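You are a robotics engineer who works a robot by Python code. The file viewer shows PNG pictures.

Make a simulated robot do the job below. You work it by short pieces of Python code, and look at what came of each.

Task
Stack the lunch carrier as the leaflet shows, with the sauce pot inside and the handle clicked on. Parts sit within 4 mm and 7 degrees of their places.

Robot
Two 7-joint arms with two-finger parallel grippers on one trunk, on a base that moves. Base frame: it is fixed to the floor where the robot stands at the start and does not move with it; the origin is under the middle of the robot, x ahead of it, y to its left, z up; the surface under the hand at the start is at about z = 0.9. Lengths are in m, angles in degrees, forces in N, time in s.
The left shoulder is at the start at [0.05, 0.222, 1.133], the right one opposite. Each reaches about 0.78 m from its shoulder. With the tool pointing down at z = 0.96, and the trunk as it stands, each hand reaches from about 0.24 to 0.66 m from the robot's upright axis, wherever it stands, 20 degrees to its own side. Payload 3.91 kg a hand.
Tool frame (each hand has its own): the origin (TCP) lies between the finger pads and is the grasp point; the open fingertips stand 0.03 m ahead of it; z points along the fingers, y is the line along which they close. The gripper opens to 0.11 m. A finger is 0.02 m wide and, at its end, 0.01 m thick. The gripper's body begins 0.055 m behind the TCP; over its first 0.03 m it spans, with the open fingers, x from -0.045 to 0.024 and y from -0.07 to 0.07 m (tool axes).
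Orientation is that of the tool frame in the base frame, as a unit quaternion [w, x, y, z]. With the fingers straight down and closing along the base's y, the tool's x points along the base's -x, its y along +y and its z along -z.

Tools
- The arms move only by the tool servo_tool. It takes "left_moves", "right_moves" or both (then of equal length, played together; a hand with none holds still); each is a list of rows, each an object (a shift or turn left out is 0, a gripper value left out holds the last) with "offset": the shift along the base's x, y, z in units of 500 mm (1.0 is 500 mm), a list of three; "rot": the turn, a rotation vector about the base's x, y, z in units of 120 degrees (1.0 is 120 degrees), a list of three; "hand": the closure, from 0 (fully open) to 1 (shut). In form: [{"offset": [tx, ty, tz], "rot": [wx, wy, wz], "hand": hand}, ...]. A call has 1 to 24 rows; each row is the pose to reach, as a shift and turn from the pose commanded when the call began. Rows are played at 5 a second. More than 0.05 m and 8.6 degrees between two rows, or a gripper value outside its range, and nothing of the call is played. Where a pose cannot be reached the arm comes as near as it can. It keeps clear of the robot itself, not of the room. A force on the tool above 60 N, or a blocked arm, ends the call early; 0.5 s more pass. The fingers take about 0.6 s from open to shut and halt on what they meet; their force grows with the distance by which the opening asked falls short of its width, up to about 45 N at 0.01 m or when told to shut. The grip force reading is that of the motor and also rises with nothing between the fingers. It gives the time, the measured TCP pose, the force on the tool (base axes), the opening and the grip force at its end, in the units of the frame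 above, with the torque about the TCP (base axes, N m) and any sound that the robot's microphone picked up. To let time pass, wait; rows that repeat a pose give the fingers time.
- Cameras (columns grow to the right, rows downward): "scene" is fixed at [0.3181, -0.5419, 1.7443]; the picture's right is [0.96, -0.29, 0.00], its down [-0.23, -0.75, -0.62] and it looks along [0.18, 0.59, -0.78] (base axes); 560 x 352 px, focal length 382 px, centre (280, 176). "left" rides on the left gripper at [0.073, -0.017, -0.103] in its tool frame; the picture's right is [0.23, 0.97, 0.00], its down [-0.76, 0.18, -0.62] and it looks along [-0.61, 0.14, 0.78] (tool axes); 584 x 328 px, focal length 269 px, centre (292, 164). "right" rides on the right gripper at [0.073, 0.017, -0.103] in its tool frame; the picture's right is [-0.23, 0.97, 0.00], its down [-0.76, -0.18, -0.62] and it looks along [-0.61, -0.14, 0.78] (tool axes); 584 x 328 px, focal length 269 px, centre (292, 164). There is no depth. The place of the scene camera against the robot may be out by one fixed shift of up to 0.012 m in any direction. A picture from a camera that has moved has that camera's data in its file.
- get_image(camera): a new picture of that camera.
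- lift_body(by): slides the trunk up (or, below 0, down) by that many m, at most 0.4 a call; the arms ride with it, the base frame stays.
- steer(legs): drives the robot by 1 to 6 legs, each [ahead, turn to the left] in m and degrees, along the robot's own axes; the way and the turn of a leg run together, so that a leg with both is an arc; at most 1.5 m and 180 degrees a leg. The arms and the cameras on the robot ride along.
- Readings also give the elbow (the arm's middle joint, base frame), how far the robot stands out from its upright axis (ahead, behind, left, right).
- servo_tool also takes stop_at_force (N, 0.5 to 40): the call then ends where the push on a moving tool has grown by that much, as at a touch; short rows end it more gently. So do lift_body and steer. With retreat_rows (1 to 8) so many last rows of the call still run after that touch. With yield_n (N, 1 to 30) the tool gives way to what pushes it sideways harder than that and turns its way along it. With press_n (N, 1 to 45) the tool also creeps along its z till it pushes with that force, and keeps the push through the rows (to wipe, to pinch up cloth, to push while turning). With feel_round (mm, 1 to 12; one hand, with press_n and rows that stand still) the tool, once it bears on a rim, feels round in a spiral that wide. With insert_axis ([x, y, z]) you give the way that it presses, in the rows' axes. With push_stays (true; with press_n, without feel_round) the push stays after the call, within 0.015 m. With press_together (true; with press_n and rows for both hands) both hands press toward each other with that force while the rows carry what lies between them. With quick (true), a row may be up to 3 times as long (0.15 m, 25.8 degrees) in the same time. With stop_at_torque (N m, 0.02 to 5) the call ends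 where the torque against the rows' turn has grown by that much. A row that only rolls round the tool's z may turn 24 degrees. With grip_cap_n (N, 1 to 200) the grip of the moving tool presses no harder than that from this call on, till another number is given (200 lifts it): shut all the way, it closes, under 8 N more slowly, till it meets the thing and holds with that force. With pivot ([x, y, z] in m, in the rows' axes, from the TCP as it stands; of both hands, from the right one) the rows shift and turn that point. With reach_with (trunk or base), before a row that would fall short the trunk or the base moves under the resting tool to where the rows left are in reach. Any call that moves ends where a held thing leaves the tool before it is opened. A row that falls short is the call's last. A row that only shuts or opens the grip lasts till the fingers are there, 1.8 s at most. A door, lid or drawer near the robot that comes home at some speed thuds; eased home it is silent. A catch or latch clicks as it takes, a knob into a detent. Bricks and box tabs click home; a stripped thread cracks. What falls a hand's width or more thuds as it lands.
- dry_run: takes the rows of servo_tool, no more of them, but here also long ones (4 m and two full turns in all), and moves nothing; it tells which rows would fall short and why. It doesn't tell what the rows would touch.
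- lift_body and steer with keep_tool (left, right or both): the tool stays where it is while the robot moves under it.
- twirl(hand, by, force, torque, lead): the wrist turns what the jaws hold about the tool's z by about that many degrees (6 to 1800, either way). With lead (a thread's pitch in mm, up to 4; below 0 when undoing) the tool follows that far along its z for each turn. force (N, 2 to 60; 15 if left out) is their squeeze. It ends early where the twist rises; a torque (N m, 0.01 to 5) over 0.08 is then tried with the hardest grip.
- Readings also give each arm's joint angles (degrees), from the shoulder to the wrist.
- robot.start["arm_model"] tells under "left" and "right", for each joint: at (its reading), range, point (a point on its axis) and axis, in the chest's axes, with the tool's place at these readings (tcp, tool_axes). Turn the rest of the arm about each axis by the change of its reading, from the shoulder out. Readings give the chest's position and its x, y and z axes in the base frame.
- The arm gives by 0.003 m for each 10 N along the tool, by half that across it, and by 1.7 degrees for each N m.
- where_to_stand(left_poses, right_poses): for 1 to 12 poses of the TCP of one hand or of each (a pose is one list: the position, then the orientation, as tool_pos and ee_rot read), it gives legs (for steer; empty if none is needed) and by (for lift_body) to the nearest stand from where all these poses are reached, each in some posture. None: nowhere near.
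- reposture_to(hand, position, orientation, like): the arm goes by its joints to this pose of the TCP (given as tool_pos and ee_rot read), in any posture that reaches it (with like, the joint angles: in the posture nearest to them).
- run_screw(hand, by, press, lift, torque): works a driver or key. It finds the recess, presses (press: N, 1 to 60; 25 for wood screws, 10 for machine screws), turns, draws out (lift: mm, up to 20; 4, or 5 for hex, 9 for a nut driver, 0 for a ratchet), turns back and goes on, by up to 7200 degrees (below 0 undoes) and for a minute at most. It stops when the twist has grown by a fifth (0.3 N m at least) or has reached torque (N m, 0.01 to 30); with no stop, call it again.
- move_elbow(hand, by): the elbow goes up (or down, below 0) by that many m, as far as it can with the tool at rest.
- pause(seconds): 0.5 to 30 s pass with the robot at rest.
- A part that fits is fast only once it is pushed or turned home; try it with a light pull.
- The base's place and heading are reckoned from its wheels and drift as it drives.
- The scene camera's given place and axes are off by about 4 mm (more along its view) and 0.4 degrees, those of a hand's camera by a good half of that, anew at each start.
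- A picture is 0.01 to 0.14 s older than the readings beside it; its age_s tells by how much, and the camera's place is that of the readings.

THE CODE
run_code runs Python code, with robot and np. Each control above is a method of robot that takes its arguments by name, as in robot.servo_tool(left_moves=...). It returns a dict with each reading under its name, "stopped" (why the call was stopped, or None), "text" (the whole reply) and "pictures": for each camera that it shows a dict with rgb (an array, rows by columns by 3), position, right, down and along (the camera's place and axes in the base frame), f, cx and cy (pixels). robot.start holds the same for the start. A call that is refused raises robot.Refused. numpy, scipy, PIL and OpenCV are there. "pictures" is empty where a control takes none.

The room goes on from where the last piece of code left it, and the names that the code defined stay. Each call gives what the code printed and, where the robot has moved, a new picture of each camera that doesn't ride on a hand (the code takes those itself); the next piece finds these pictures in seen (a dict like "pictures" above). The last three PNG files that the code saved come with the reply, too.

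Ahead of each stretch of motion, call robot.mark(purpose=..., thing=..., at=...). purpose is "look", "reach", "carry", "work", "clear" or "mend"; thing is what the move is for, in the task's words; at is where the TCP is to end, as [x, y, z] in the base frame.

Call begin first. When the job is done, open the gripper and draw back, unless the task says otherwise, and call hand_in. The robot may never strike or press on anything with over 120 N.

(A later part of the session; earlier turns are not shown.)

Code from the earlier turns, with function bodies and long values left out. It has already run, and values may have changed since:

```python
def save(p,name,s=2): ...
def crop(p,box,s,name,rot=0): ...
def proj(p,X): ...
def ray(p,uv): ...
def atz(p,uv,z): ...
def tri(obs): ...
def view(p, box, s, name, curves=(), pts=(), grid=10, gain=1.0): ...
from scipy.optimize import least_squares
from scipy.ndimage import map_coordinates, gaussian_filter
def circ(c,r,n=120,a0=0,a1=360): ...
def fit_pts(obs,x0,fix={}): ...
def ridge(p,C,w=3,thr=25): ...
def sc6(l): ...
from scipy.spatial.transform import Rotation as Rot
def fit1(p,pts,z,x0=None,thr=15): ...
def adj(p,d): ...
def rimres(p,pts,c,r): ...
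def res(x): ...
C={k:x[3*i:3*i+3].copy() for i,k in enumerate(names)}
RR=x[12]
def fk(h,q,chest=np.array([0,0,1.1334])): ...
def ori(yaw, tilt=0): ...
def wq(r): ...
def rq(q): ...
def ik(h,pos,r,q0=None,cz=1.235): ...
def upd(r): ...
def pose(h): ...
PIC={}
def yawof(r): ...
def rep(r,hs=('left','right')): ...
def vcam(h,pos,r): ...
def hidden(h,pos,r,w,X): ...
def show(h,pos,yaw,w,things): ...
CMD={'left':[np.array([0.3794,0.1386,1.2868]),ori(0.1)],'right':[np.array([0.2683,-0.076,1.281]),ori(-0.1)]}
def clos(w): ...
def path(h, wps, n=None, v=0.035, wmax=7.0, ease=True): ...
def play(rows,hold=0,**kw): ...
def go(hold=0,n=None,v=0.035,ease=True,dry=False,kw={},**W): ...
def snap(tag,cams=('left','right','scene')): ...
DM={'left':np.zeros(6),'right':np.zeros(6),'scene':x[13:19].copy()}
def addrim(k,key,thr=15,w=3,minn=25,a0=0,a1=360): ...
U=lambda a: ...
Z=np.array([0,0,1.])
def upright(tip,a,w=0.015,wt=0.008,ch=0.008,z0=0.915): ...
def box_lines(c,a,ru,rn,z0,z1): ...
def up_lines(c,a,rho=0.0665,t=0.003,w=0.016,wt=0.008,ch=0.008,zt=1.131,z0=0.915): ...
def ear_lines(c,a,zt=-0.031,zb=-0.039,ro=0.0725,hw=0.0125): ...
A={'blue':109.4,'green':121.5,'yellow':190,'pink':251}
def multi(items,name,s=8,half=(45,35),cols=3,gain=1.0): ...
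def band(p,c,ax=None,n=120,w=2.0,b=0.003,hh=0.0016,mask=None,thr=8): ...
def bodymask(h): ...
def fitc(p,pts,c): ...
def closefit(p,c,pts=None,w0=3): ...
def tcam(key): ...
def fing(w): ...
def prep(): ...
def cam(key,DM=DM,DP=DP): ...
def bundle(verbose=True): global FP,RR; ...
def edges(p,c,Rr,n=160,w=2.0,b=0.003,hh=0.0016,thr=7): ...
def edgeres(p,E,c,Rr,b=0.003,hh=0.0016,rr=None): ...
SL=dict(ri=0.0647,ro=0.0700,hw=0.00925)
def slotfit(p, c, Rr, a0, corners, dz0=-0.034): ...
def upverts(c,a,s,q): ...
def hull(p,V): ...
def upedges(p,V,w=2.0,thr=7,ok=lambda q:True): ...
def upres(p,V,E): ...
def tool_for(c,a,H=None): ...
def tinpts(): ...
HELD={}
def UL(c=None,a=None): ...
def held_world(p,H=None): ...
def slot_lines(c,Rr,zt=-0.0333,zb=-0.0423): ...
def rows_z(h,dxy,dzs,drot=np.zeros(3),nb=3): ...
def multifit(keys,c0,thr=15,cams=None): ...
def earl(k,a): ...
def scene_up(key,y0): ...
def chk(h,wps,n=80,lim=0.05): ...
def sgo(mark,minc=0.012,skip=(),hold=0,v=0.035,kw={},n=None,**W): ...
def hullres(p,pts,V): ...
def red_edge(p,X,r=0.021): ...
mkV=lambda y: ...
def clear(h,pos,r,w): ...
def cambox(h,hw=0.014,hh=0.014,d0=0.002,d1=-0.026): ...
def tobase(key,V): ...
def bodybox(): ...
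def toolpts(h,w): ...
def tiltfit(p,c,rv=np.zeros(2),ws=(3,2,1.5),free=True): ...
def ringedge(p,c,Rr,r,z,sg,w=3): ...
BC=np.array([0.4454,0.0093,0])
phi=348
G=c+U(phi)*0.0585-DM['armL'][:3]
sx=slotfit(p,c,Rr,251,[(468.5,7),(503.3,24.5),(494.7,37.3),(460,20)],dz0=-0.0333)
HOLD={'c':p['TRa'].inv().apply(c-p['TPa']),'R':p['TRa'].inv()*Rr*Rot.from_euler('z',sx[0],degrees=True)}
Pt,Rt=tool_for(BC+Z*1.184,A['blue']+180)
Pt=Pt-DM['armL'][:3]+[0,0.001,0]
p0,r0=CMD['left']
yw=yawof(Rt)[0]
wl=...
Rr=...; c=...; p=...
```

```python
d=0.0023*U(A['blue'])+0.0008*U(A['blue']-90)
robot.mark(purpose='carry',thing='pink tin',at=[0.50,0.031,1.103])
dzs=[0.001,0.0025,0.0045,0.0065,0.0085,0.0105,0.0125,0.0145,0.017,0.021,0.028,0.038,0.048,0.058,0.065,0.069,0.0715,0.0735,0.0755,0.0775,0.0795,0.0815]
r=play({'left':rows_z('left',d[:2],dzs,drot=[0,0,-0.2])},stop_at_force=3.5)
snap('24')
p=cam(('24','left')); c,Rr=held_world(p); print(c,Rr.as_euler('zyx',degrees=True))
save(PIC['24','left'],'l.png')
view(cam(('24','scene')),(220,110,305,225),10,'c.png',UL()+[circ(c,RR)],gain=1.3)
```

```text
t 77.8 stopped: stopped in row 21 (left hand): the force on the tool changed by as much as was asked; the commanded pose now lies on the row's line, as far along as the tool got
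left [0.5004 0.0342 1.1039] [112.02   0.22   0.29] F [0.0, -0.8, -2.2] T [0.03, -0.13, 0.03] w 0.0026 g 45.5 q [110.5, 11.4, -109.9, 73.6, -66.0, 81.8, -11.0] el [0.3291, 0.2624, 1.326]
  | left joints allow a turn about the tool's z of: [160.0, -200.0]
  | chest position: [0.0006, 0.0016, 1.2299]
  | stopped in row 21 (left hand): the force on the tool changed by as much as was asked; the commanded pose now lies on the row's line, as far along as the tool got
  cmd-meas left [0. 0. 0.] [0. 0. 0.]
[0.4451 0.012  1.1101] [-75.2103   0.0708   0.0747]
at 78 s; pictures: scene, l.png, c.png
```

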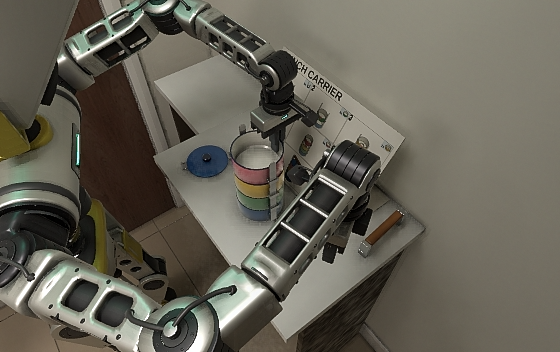

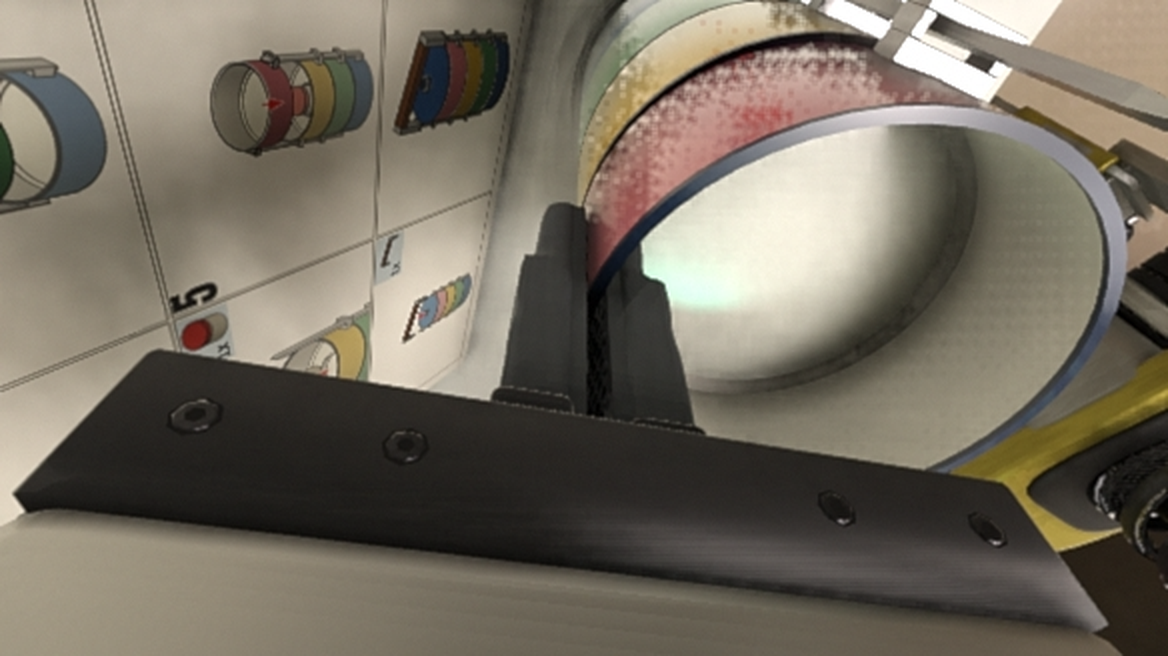

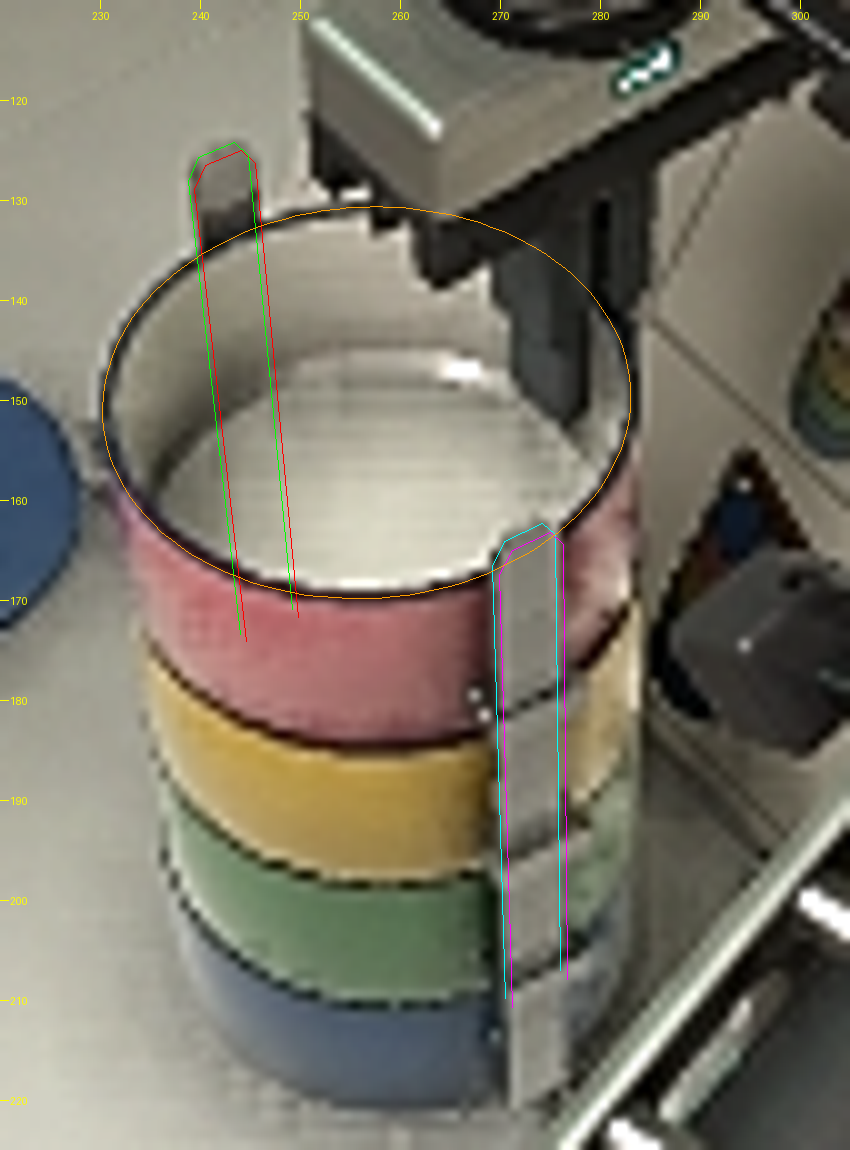

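```python
def blue_edge(p,X,r,n=72):
    a=p['rgb'].astype(float); s=(a[...,2]-a[...,0])/(a[...,2]+a[...,0]+20); g=gaussian_filter(a[...,0],0.5)
    uv=proj(p,circ(X,r,n)); c0=proj(p,X); out=[]
    for q in uv:
        m=(q-c0)/np.linalg.norm(q-c0); t=np.arange(-5,5,0.1); P_=q+np.outer(t,m)
        if P_.min()<2 or P_[:,0].max()>a.shape[1]-2: continue
        v=map_coordinates(s,[P_[:,1]-.5,P_[:,0]-.5],order=1); gg=map_coordinates(g,[P_[:,1]-.5,P_[:,0]-.5],order=1)
        if v[:8].mean()>0.1 and gg[-8:].mean()>90:
            d=gg[10:]-gg[:-10]; i=d.argmax()
            if 3<i<85: out.append(P_[i+5])
    return np.array(out)
keys=[('3','scene'),('0','right'),('1','right'),('0','left'),('1','left'),('2','left')]
y=np.array([0.338,0.194,0.906,0.06,0.003]); cs=[cam(k) for k in keys]
for it in range(2):
    EE=[blue_edge(p,y[:3],y[3]) for p in cs]
    mkV=lambda y:np.vstack([circ(y[:3],y[3],90),circ(y[:3]-Z*y[4],y[3],90)])
    s=least_squares(lambda y:np.r_[np.concatenate([hullres(p,E,mkV(y)) for p,E in zip(cs,EE)]),(y[4]-0.003)/0.002],y,loss='cauchy',f_scale=0.4,x_scale=0.001); y=s.x; print(y,np.median(abs(s.fun)),[len(E) for E in EE])
LID=y.copy()
kn=[circ([y[0],y[1],0.922],0.012),circ([y[0],y[1],0.914],0.012),circ([y[0],y[1],y[2]],0.008)]
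multi([(k,np.r_[y[:2],0.915],kn) for k in [('3','scene'),('0','right'),('1','right'),('0','left'),('2','left')]],'a.png',s=12,half=(22,22))
def lidear(a,zt,zb): return box_lines(y[:3],a,(0.06,0.0728),0.0123,zb,zt)+box_lines(y[:3],a,(SL['ri'],SL['ro']),SL['hw'],zb,zt)[:1]
multi([(k,y[:3]+U(-1)*0.066,lidear(-1,0.908,0.902)) for k in [('3','scene'),('0','right'),('1','right'),('0','left'),('2','left')]]+[(('3','scene'),y[:3]-U(-1)*0.066,lidear(179,0.908,0.902))],'b.png',s=14,half=(18,16))
view(cam(('9','left')),(0,0,120,60),13,'c.png',lidear(-1,0.908,0.902)+[circ(y[:3],y[3])],gain=1.4)
```

```text
[0.3384 0.1942 0.9063 0.06   0.0035] 0.16195946461772337 [64, 41, 38, 35, 25, 30]
[0.3384 0.1942 0.9062 0.06   0.0034] 0.19107746643516066 [65, 37, 37, 35, 25, 29]
at 78 s; pictures: a.png, b.png, c.png
```

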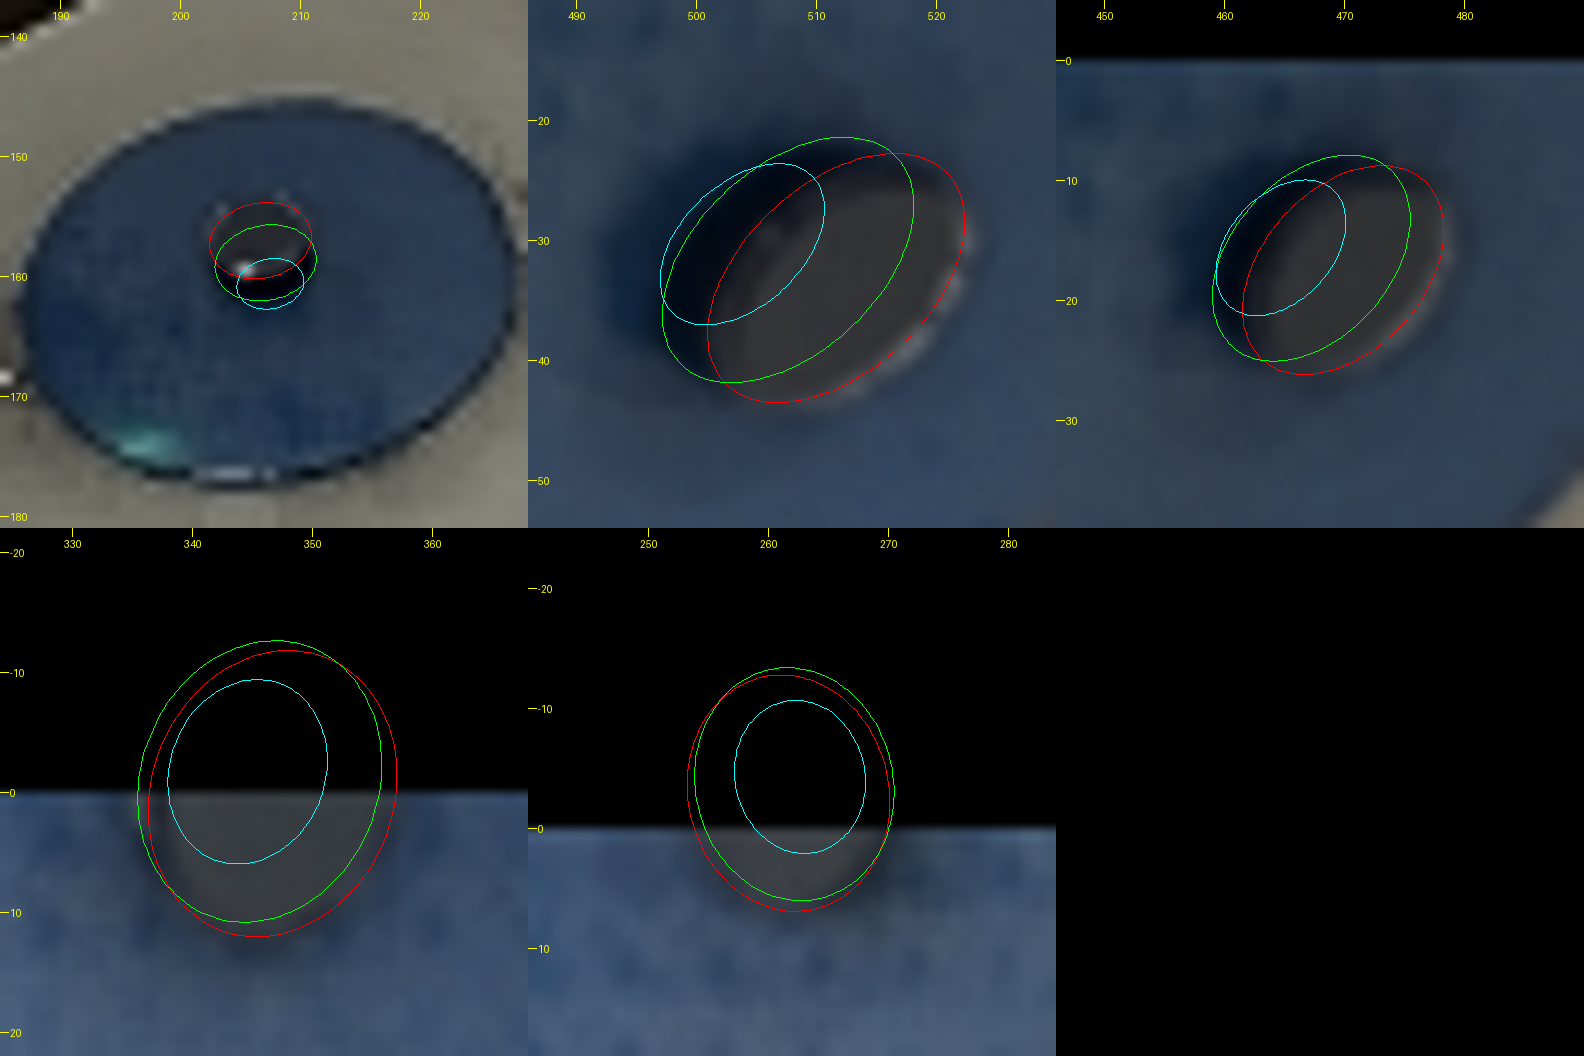

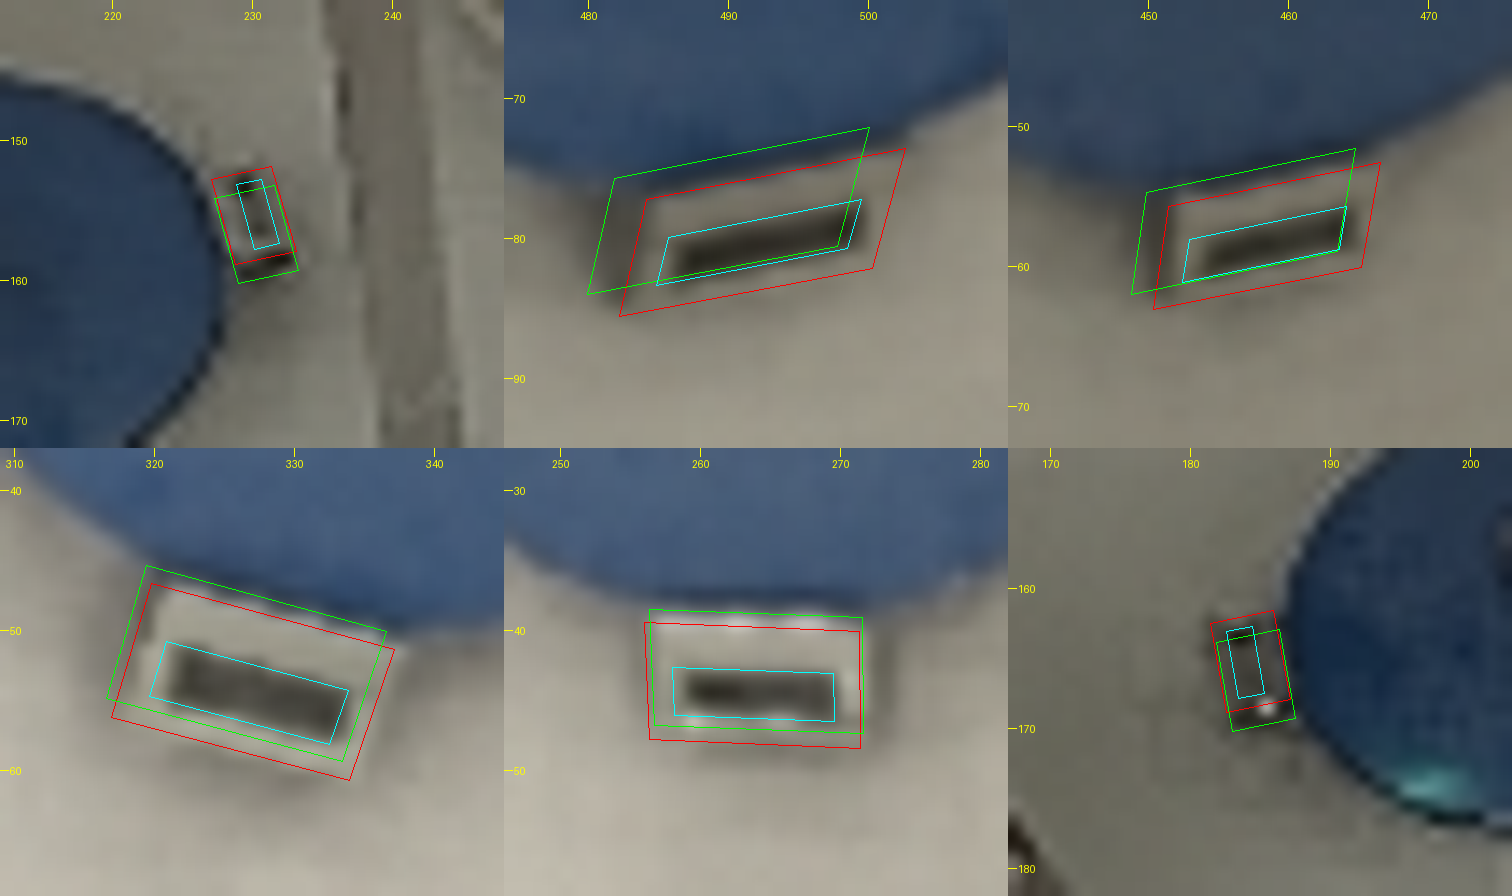

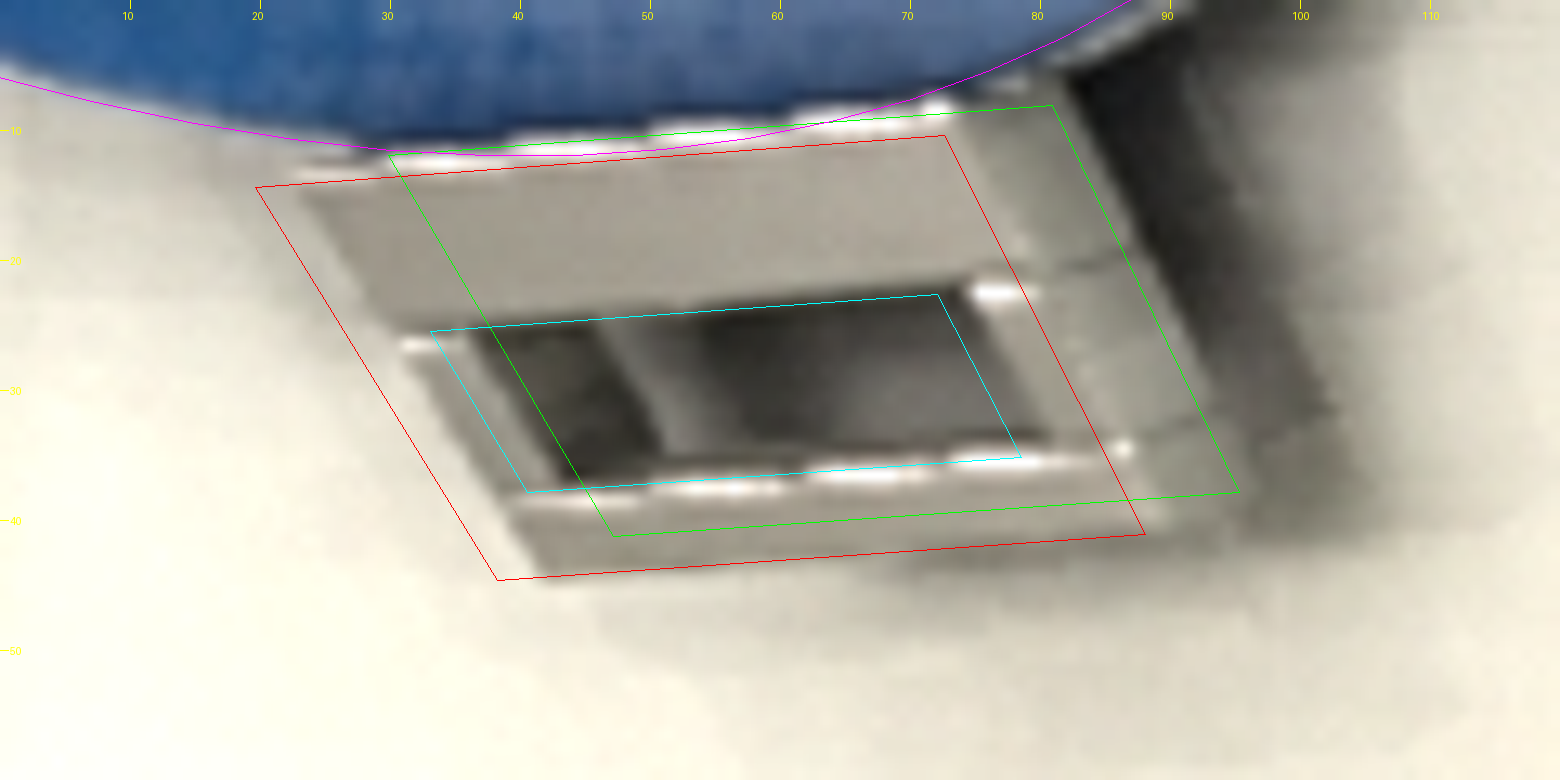

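```python
HELD.clear(); ZS=1.111
p0,r0=CMD['left']
robot.mark(purpose='clear',thing='pink tin',at=[0.50,0.04,1.185])
go(left=[(p0+[0,-0.0008,-0.0008],r0,clos(0.024))],n=2)
p0,r0=CMD['left']
G=np.array([0.3384,0.1942,0.9405])-DM['armL'][:3]
wl=[(p0+Z*0.045,r0,None),(p0+[-0.003,0.018,0.083],r0,None),((0.465,0.14,1.19),ori(104),clos(0.034)),((0.375,0.205,1.11),ori(93),clos(0.042)),(G+Z*0.05,ori(89.3),None),(G,ori(89.3),None)]
if sgo(('reach','lid'),minc=0.008,left=wl,v=0.033):
    snap('25',['left','scene']); p=cam(('25','left'))
    kn=[circ([*LID[:2],0.9235],0.012),circ(LID[:3],0.06)]
    view(p,(130,0,480,240),4,'a.png',kn+lidear(-0.7,0.908,0.901)[2:]+lidear(179.3,0.908,0.901)[2:],gain=1.2)
    view(cam(('25','scene')),(220,110,305,225),10,'c.png',UL()+[circ(BC+Z*1.109,RR)],gain=1.3)
```

```text
t 78.8 stopped: None
left [0.4995 0.0317 1.103 ] [112.27   0.13   0.22] F [-0.6, -1.5, -0.2] T [-0.01, -0.02, 0.02] w 0.0237 g 0.1 q [110.5, 11.3, -110.0, 73.7, -66.1, 81.6, -10.8] el [0.3291, 0.2624, 1.326]
  | left joints allow a turn about the tool's z of: [160.0, -200.0]
  | chest position: [0.0005, 0.0017, 1.23]
  cmd-meas left [0.9 1.7 0.1] [ 0.06  0.1  -0.25]
left {'body-up': (0.036, 0), 'fing-up': (0.038, 25), 'cam-up': (0.047, 62), 'fing-tin': (0.007, 0)}
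18 every row is in reach
NOT RUN
at 79 s; pictures: scene
```

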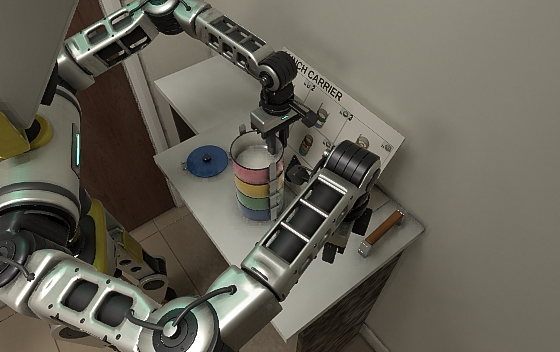

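```python
if sgo(('reach','lid'),minc=0.006,left=wl,v=0.033):
    snap('25',['left','scene']); p=cam(('25','left'))
    kn=[circ([*LID[:2],0.9235],0.012),circ(LID[:3],0.06)]
    view(p,(130,0,480,240),4,'a.png',kn+lidear(-0.7,0.908,0.901)[2:]+lidear(179.3,0.908,0.901)[2:],gain=1.2)
    view(cam(('25','scene')),(220,110,305,225),10,'c.png',UL()+[circ(BC+Z*1.109,RR)],gain=1.3)
```

```text
left {'body-up': (0.036, 0), 'fing-up': (0.038, 25), 'cam-up': (0.047, 62), 'fing-tin': (0.007, 0)}
18 every row is in reach
t 82.9 stopped: None
left [0.3395 0.195  0.9424] [89.51 -0.16  0.16] F [0.2, 0.8, 4.8] T [0.03, 0.19, 0.0] w 0.0419 g 0.0 q [100.8, 49.8, -124.1, 124.9, -99.6, 65.0, -15.3] el [0.253, 0.4402, 1.2565]
  | left joints allow a turn about the tool's z of: [150.0, -190.0]
  | chest position: [-0.0017, -0.0007, 1.2303]
  cmd-meas left [-0.2 -0.7 -1.5] [-0.16  0.16 -0.21]
at 83 s; pictures: scene, a.png, c.png
```

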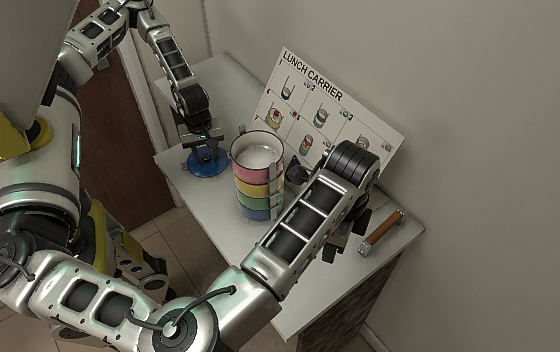

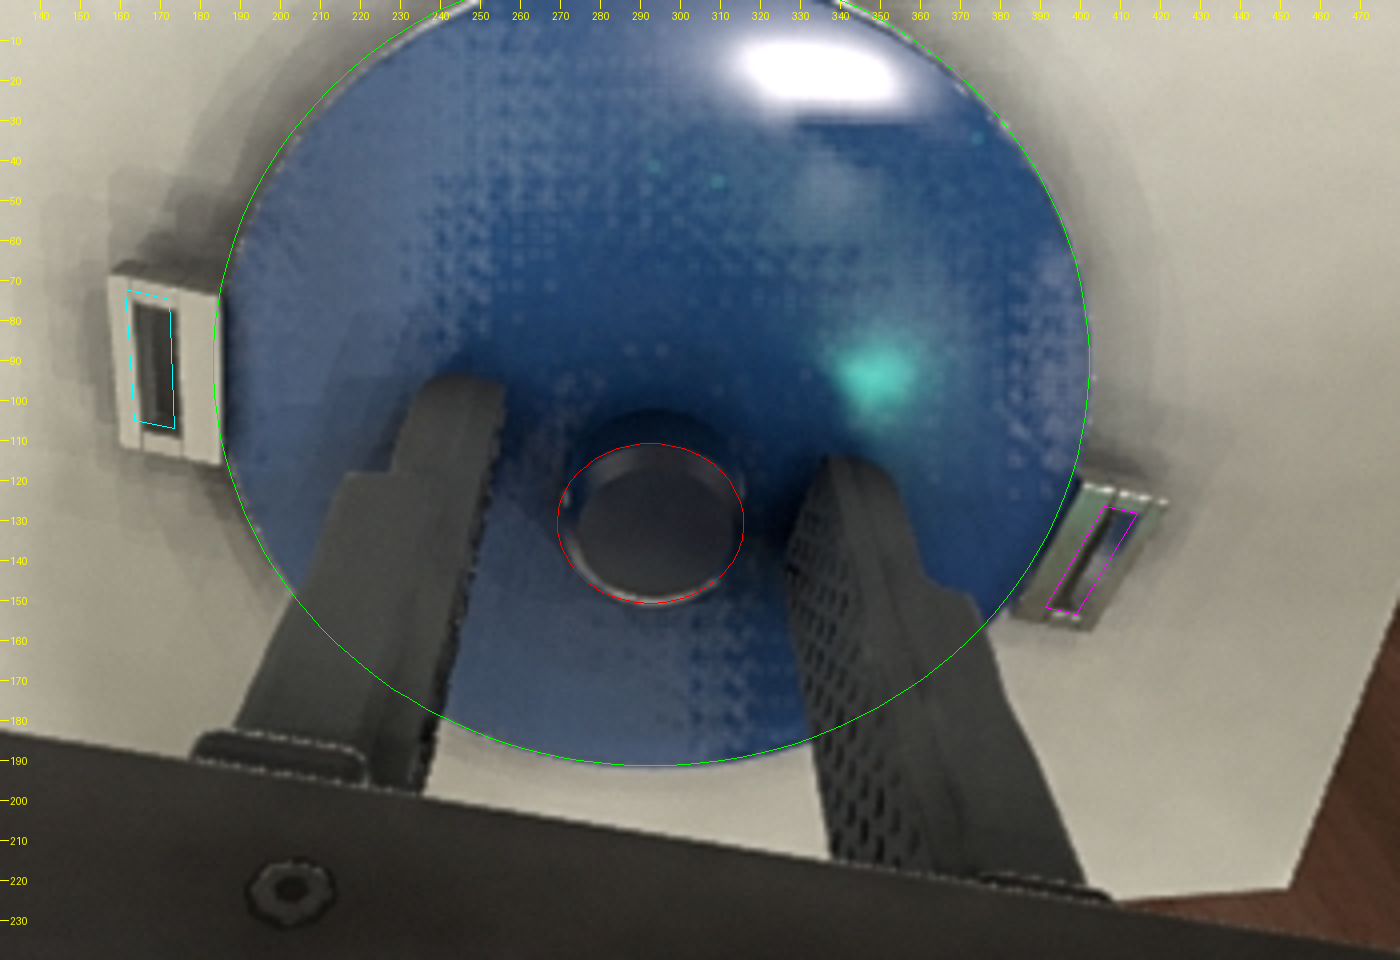

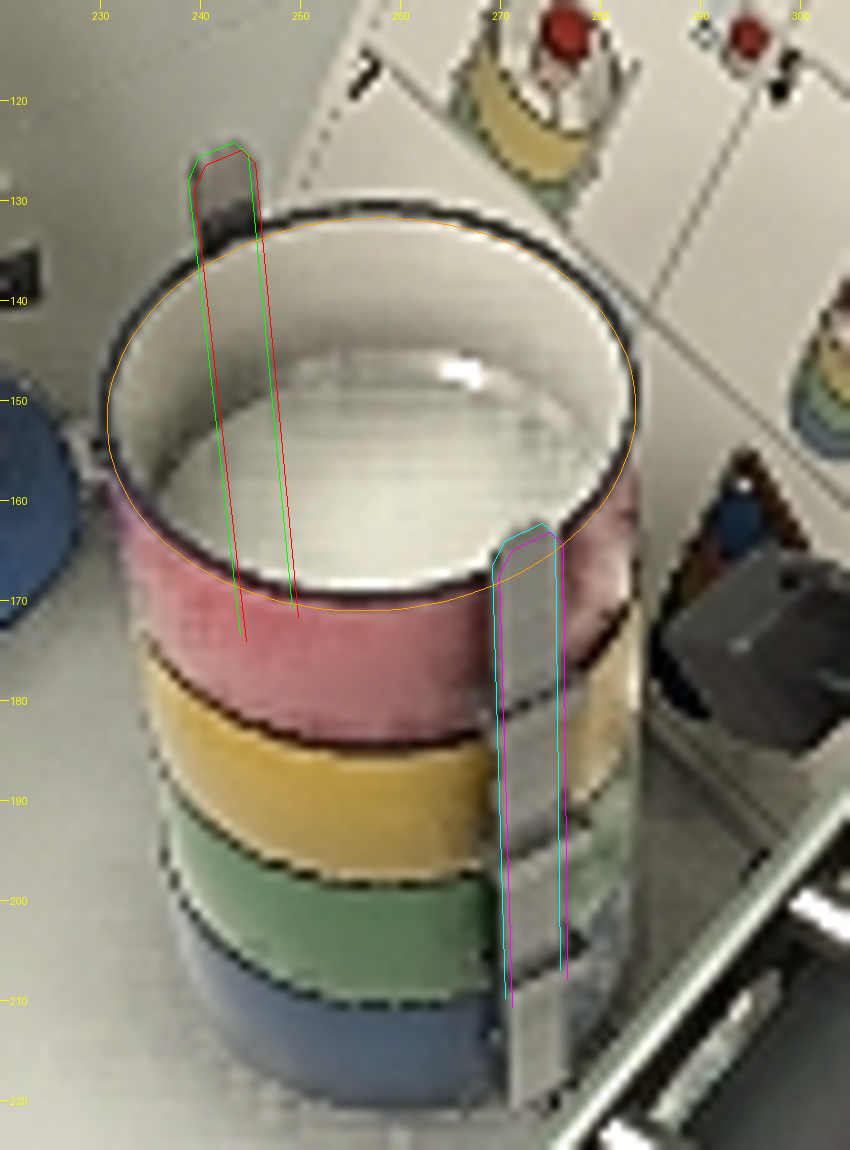

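```python
p0,r0=CMD['left']
go(left=[(p0+Z*0.0036,r0,clos(0.039)),(p0+Z*0.0036,r0,1.0)],n=4,hold=2,kw={'grip_cap_n':35})
snap('26',['left']); p=cam(('26','left'))
view(p,(145,55,200,125),14,'a.png',gain=1.2); view(p,(375,105,430,170),14,'b.png',gain=1.2)
view(p,(130,0,480,240),4,'c.png',kn+lidear(-0.7,0.908,0.901)[2:]+lidear(179.3,0.908,0.901)[2:],gain=1.2)
```

```text
t 85.0 stopped: None
left [0.3377 0.192  0.9429] [89.51 -0.16  0.16] F [-0.6, 0.0, 0.1] T [-0.03, -0.01, -0.03] w 0.0229 g 31.5 q [101.1, 50.0, -123.9, 125.3, -99.3, 65.4, -15.3] el [0.2495, 0.4404, 1.2542]
  | left joints allow a turn about the tool's z of: [150.0, -190.0]
  | chest position: [-0.0013, -0.0007, 1.2302]
  cmd-meas left [1.6 2.3 1.6] [-0.16  0.16 -0.21]
at 85 s; pictures: scene, a.png, b.png, c.png
```

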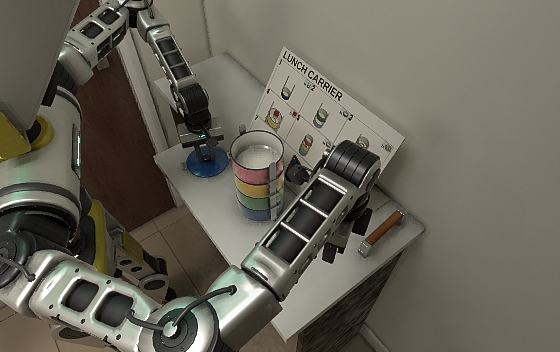

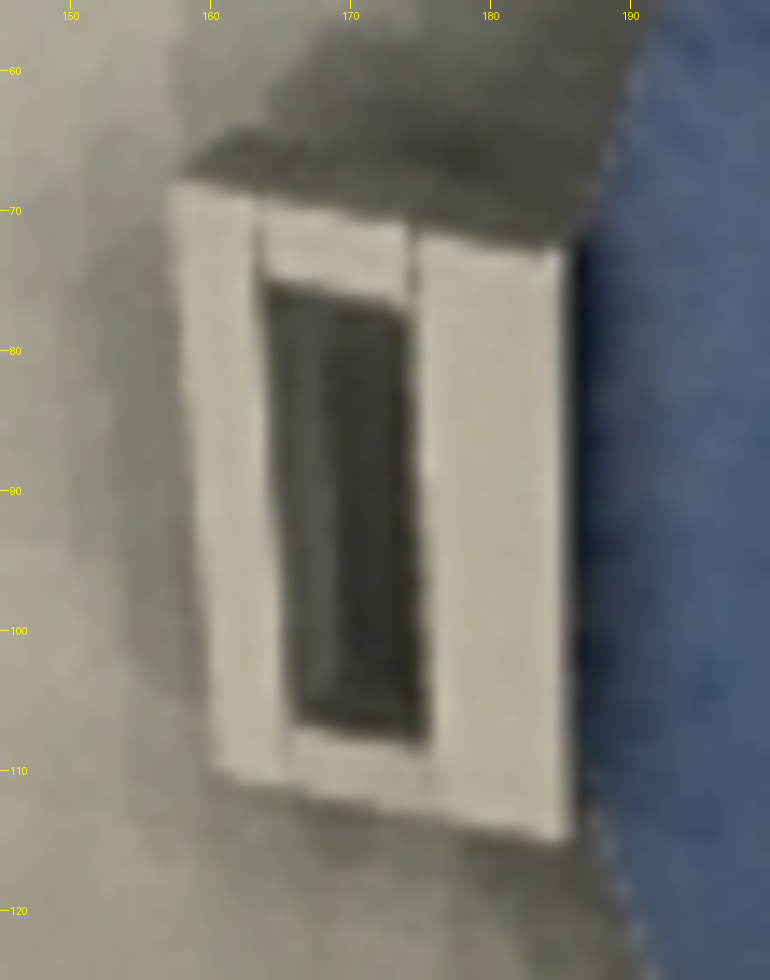

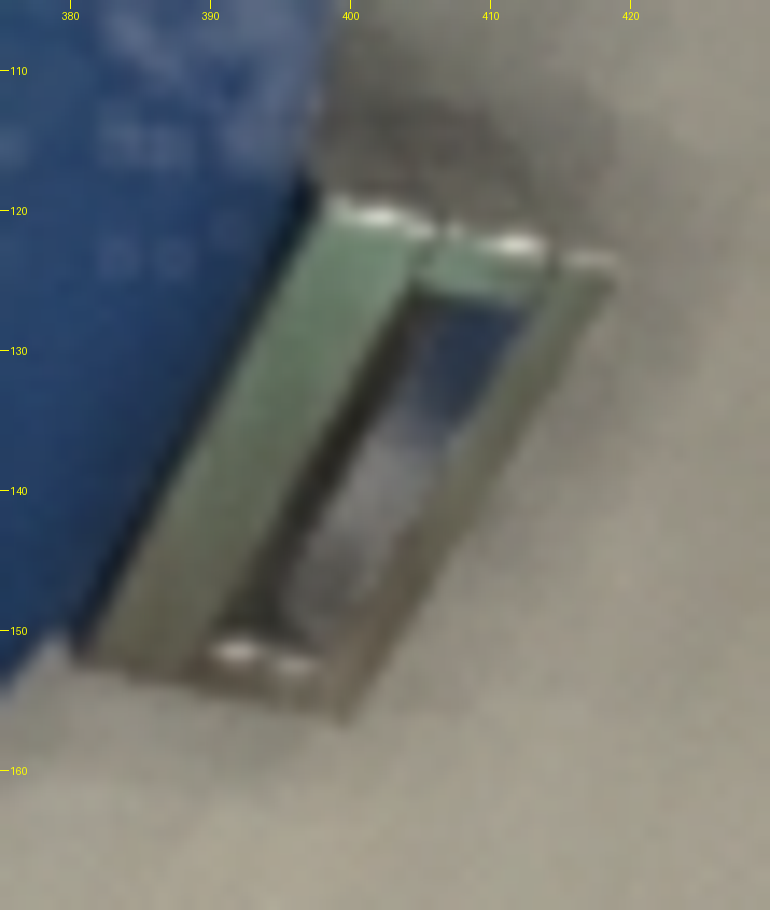

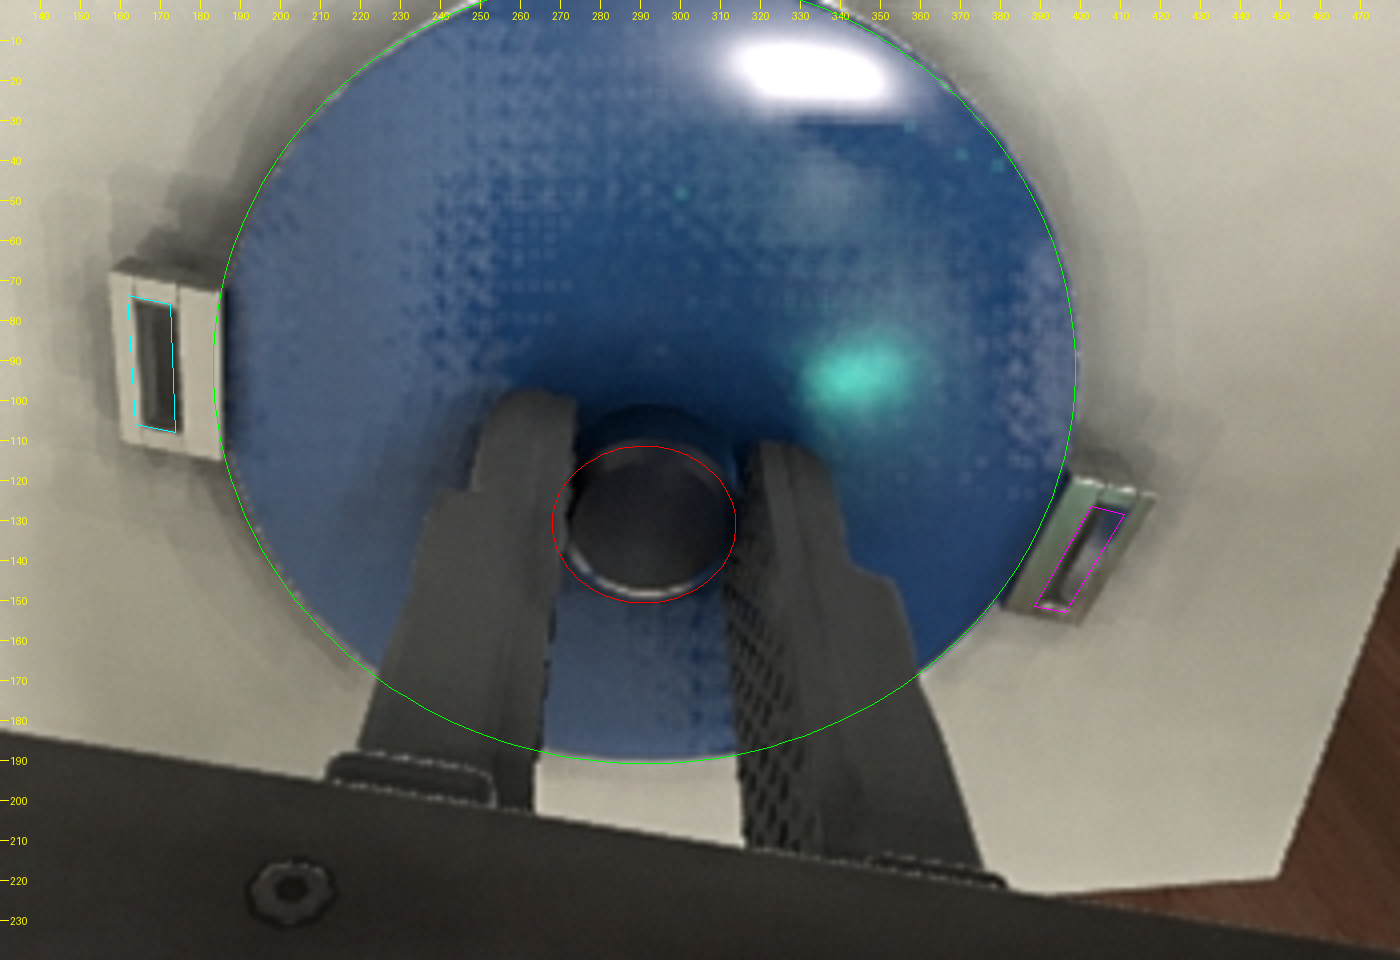

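```python
obs=[(0,'o',(163.8,75.3)),(0,'i',(174.3,77)),(0,'o',(165.7,106.7)),(0,'i',(175.8,108.4)),(180,'i',(404.3,125.5)),(180,'o',(413,126.7)),(180,'i',(390.5,150)),(180,'o',(398.3,151.3))]
def lidfit(p,obs,x0):
    mod=lambda x,a,k,s:x[:3]+U(x[3]+a)*SL['r'+k]+U(x[3]+a-90)*s*SL['hw']
    sg=[min((1,-1),key=lambda s:np.linalg.norm(proj(p,mod(x0,a,k,s))-uv)) for a,k,uv in obs]
    s=least_squares(lambda x:np.concatenate([proj(p,mod(x,a,k,s))-uv for (a,k,uv),s in zip(obs,sg)]),x0,x_scale=[.001,.001,.001,1]); print(s.x,s.fun.round(1)); return s.x
xl=lidfit(p,obs,np.array([0.3384,0.1942,0.908,-0.7]))
HOLD={'c':p['TRa'].inv().apply(xl[:3]-p['TPa']),'R':p['TRa'].inv()*Rot.from_euler('z',xl[3],degrees=True)}; print(HOLD['c'])
lp=np.vstack([circ([0,0,z],r,40) for z in(0,-0.008) for r in(0.06,0.04,0.02)]+[np.array([[s*0.073,t,z] for s in(1,-1) for t in(-0.0125,0,0.0125) for z in(0,-0.008)])])
HELD['left']=HOLD['c']+HOLD['R'].apply(lp)
Pt,Rt=tool_for(BC+Z*1.147,A['blue']-180); Pt=Pt-DM['armL'][:3]+[0,0.001,0]; print(Pt,yawof(Rt))
p0,r0=CMD['left']; yw=yawof(Rt)[0]
wl=[(p0+Z*0.07,ori(86),None),((0.345,0.188,1.15),ori(58),None),((0.385,0.13,1.208),ori(32),None),(Pt+[-0.012,0.024,0.027],ori(yw+2),None),(Pt+Z*0.013,Rt,None),(Pt,Rt,None)]
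if sgo(('carry','lid'),minc=0.007,left=wl,v=0.033,hold=1):
    snap('27',['left','scene'])
    p=cam(('27','left')); c,Rr=held_world(p); print(c,Rr.as_euler('zyx',degrees=True))
    sl=slot_lines(c,Rr,0,-0.007)
    view(p,(145,45,215,125),12,'a.png',UL()[2:]+sl[:2],gain=1.1); view(p,(355,90,430,170),12,'b.png',UL()[:2]+sl[2:],gain=1.1)
    view(p,(130,0,480,240),4,'c.png',[circ(BC+Z*1.109,RR)])
```

```text
[ 0.3376  0.1939  0.9075 -0.0124] [-0.2 -0.5 -0.   0.   0.3  0.2  0.1  0.4  0.2 -0.5 -0.2  0.  -0.1  0.1 -0.1  0.4]
[-0.0011  0.0002  0.0361]
[0.4452 0.0099 1.1835] [14.15 -0.12 -0.01]
left {'fing-up': (0.049, 64), 'cam-up': (0.049, 0), 'held-up': (0.009, 79), 'held-tin': (0.028, 79)}
17 every row is in reach
t 89.0 stopped: None
left [0.446  0.0078 1.1846] [14.36 -0.33  0.16] F [0.3, -0.2, -1.2] T [0.02, -0.01, 0.02] w 0.0229 g 31.3 q [114.9, 12.2, -97.1, 80.8, -66.1, 92.4, -98.0] el [0.321, 0.2653, 1.354]
  | left joints allow a turn about the tool's z of: [70.0, -300.0]
  | chest position: [0.0009, -0.0009, 1.232]
  cmd-meas left [-0.8  2.1 -1.1] [-0.17  0.21 -0.21]
[0.4465 0.0082 1.1477] [-75.1506  -0.1315   0.2117]
at 89 s; pictures: scene, a.png, b.png, c.png
```

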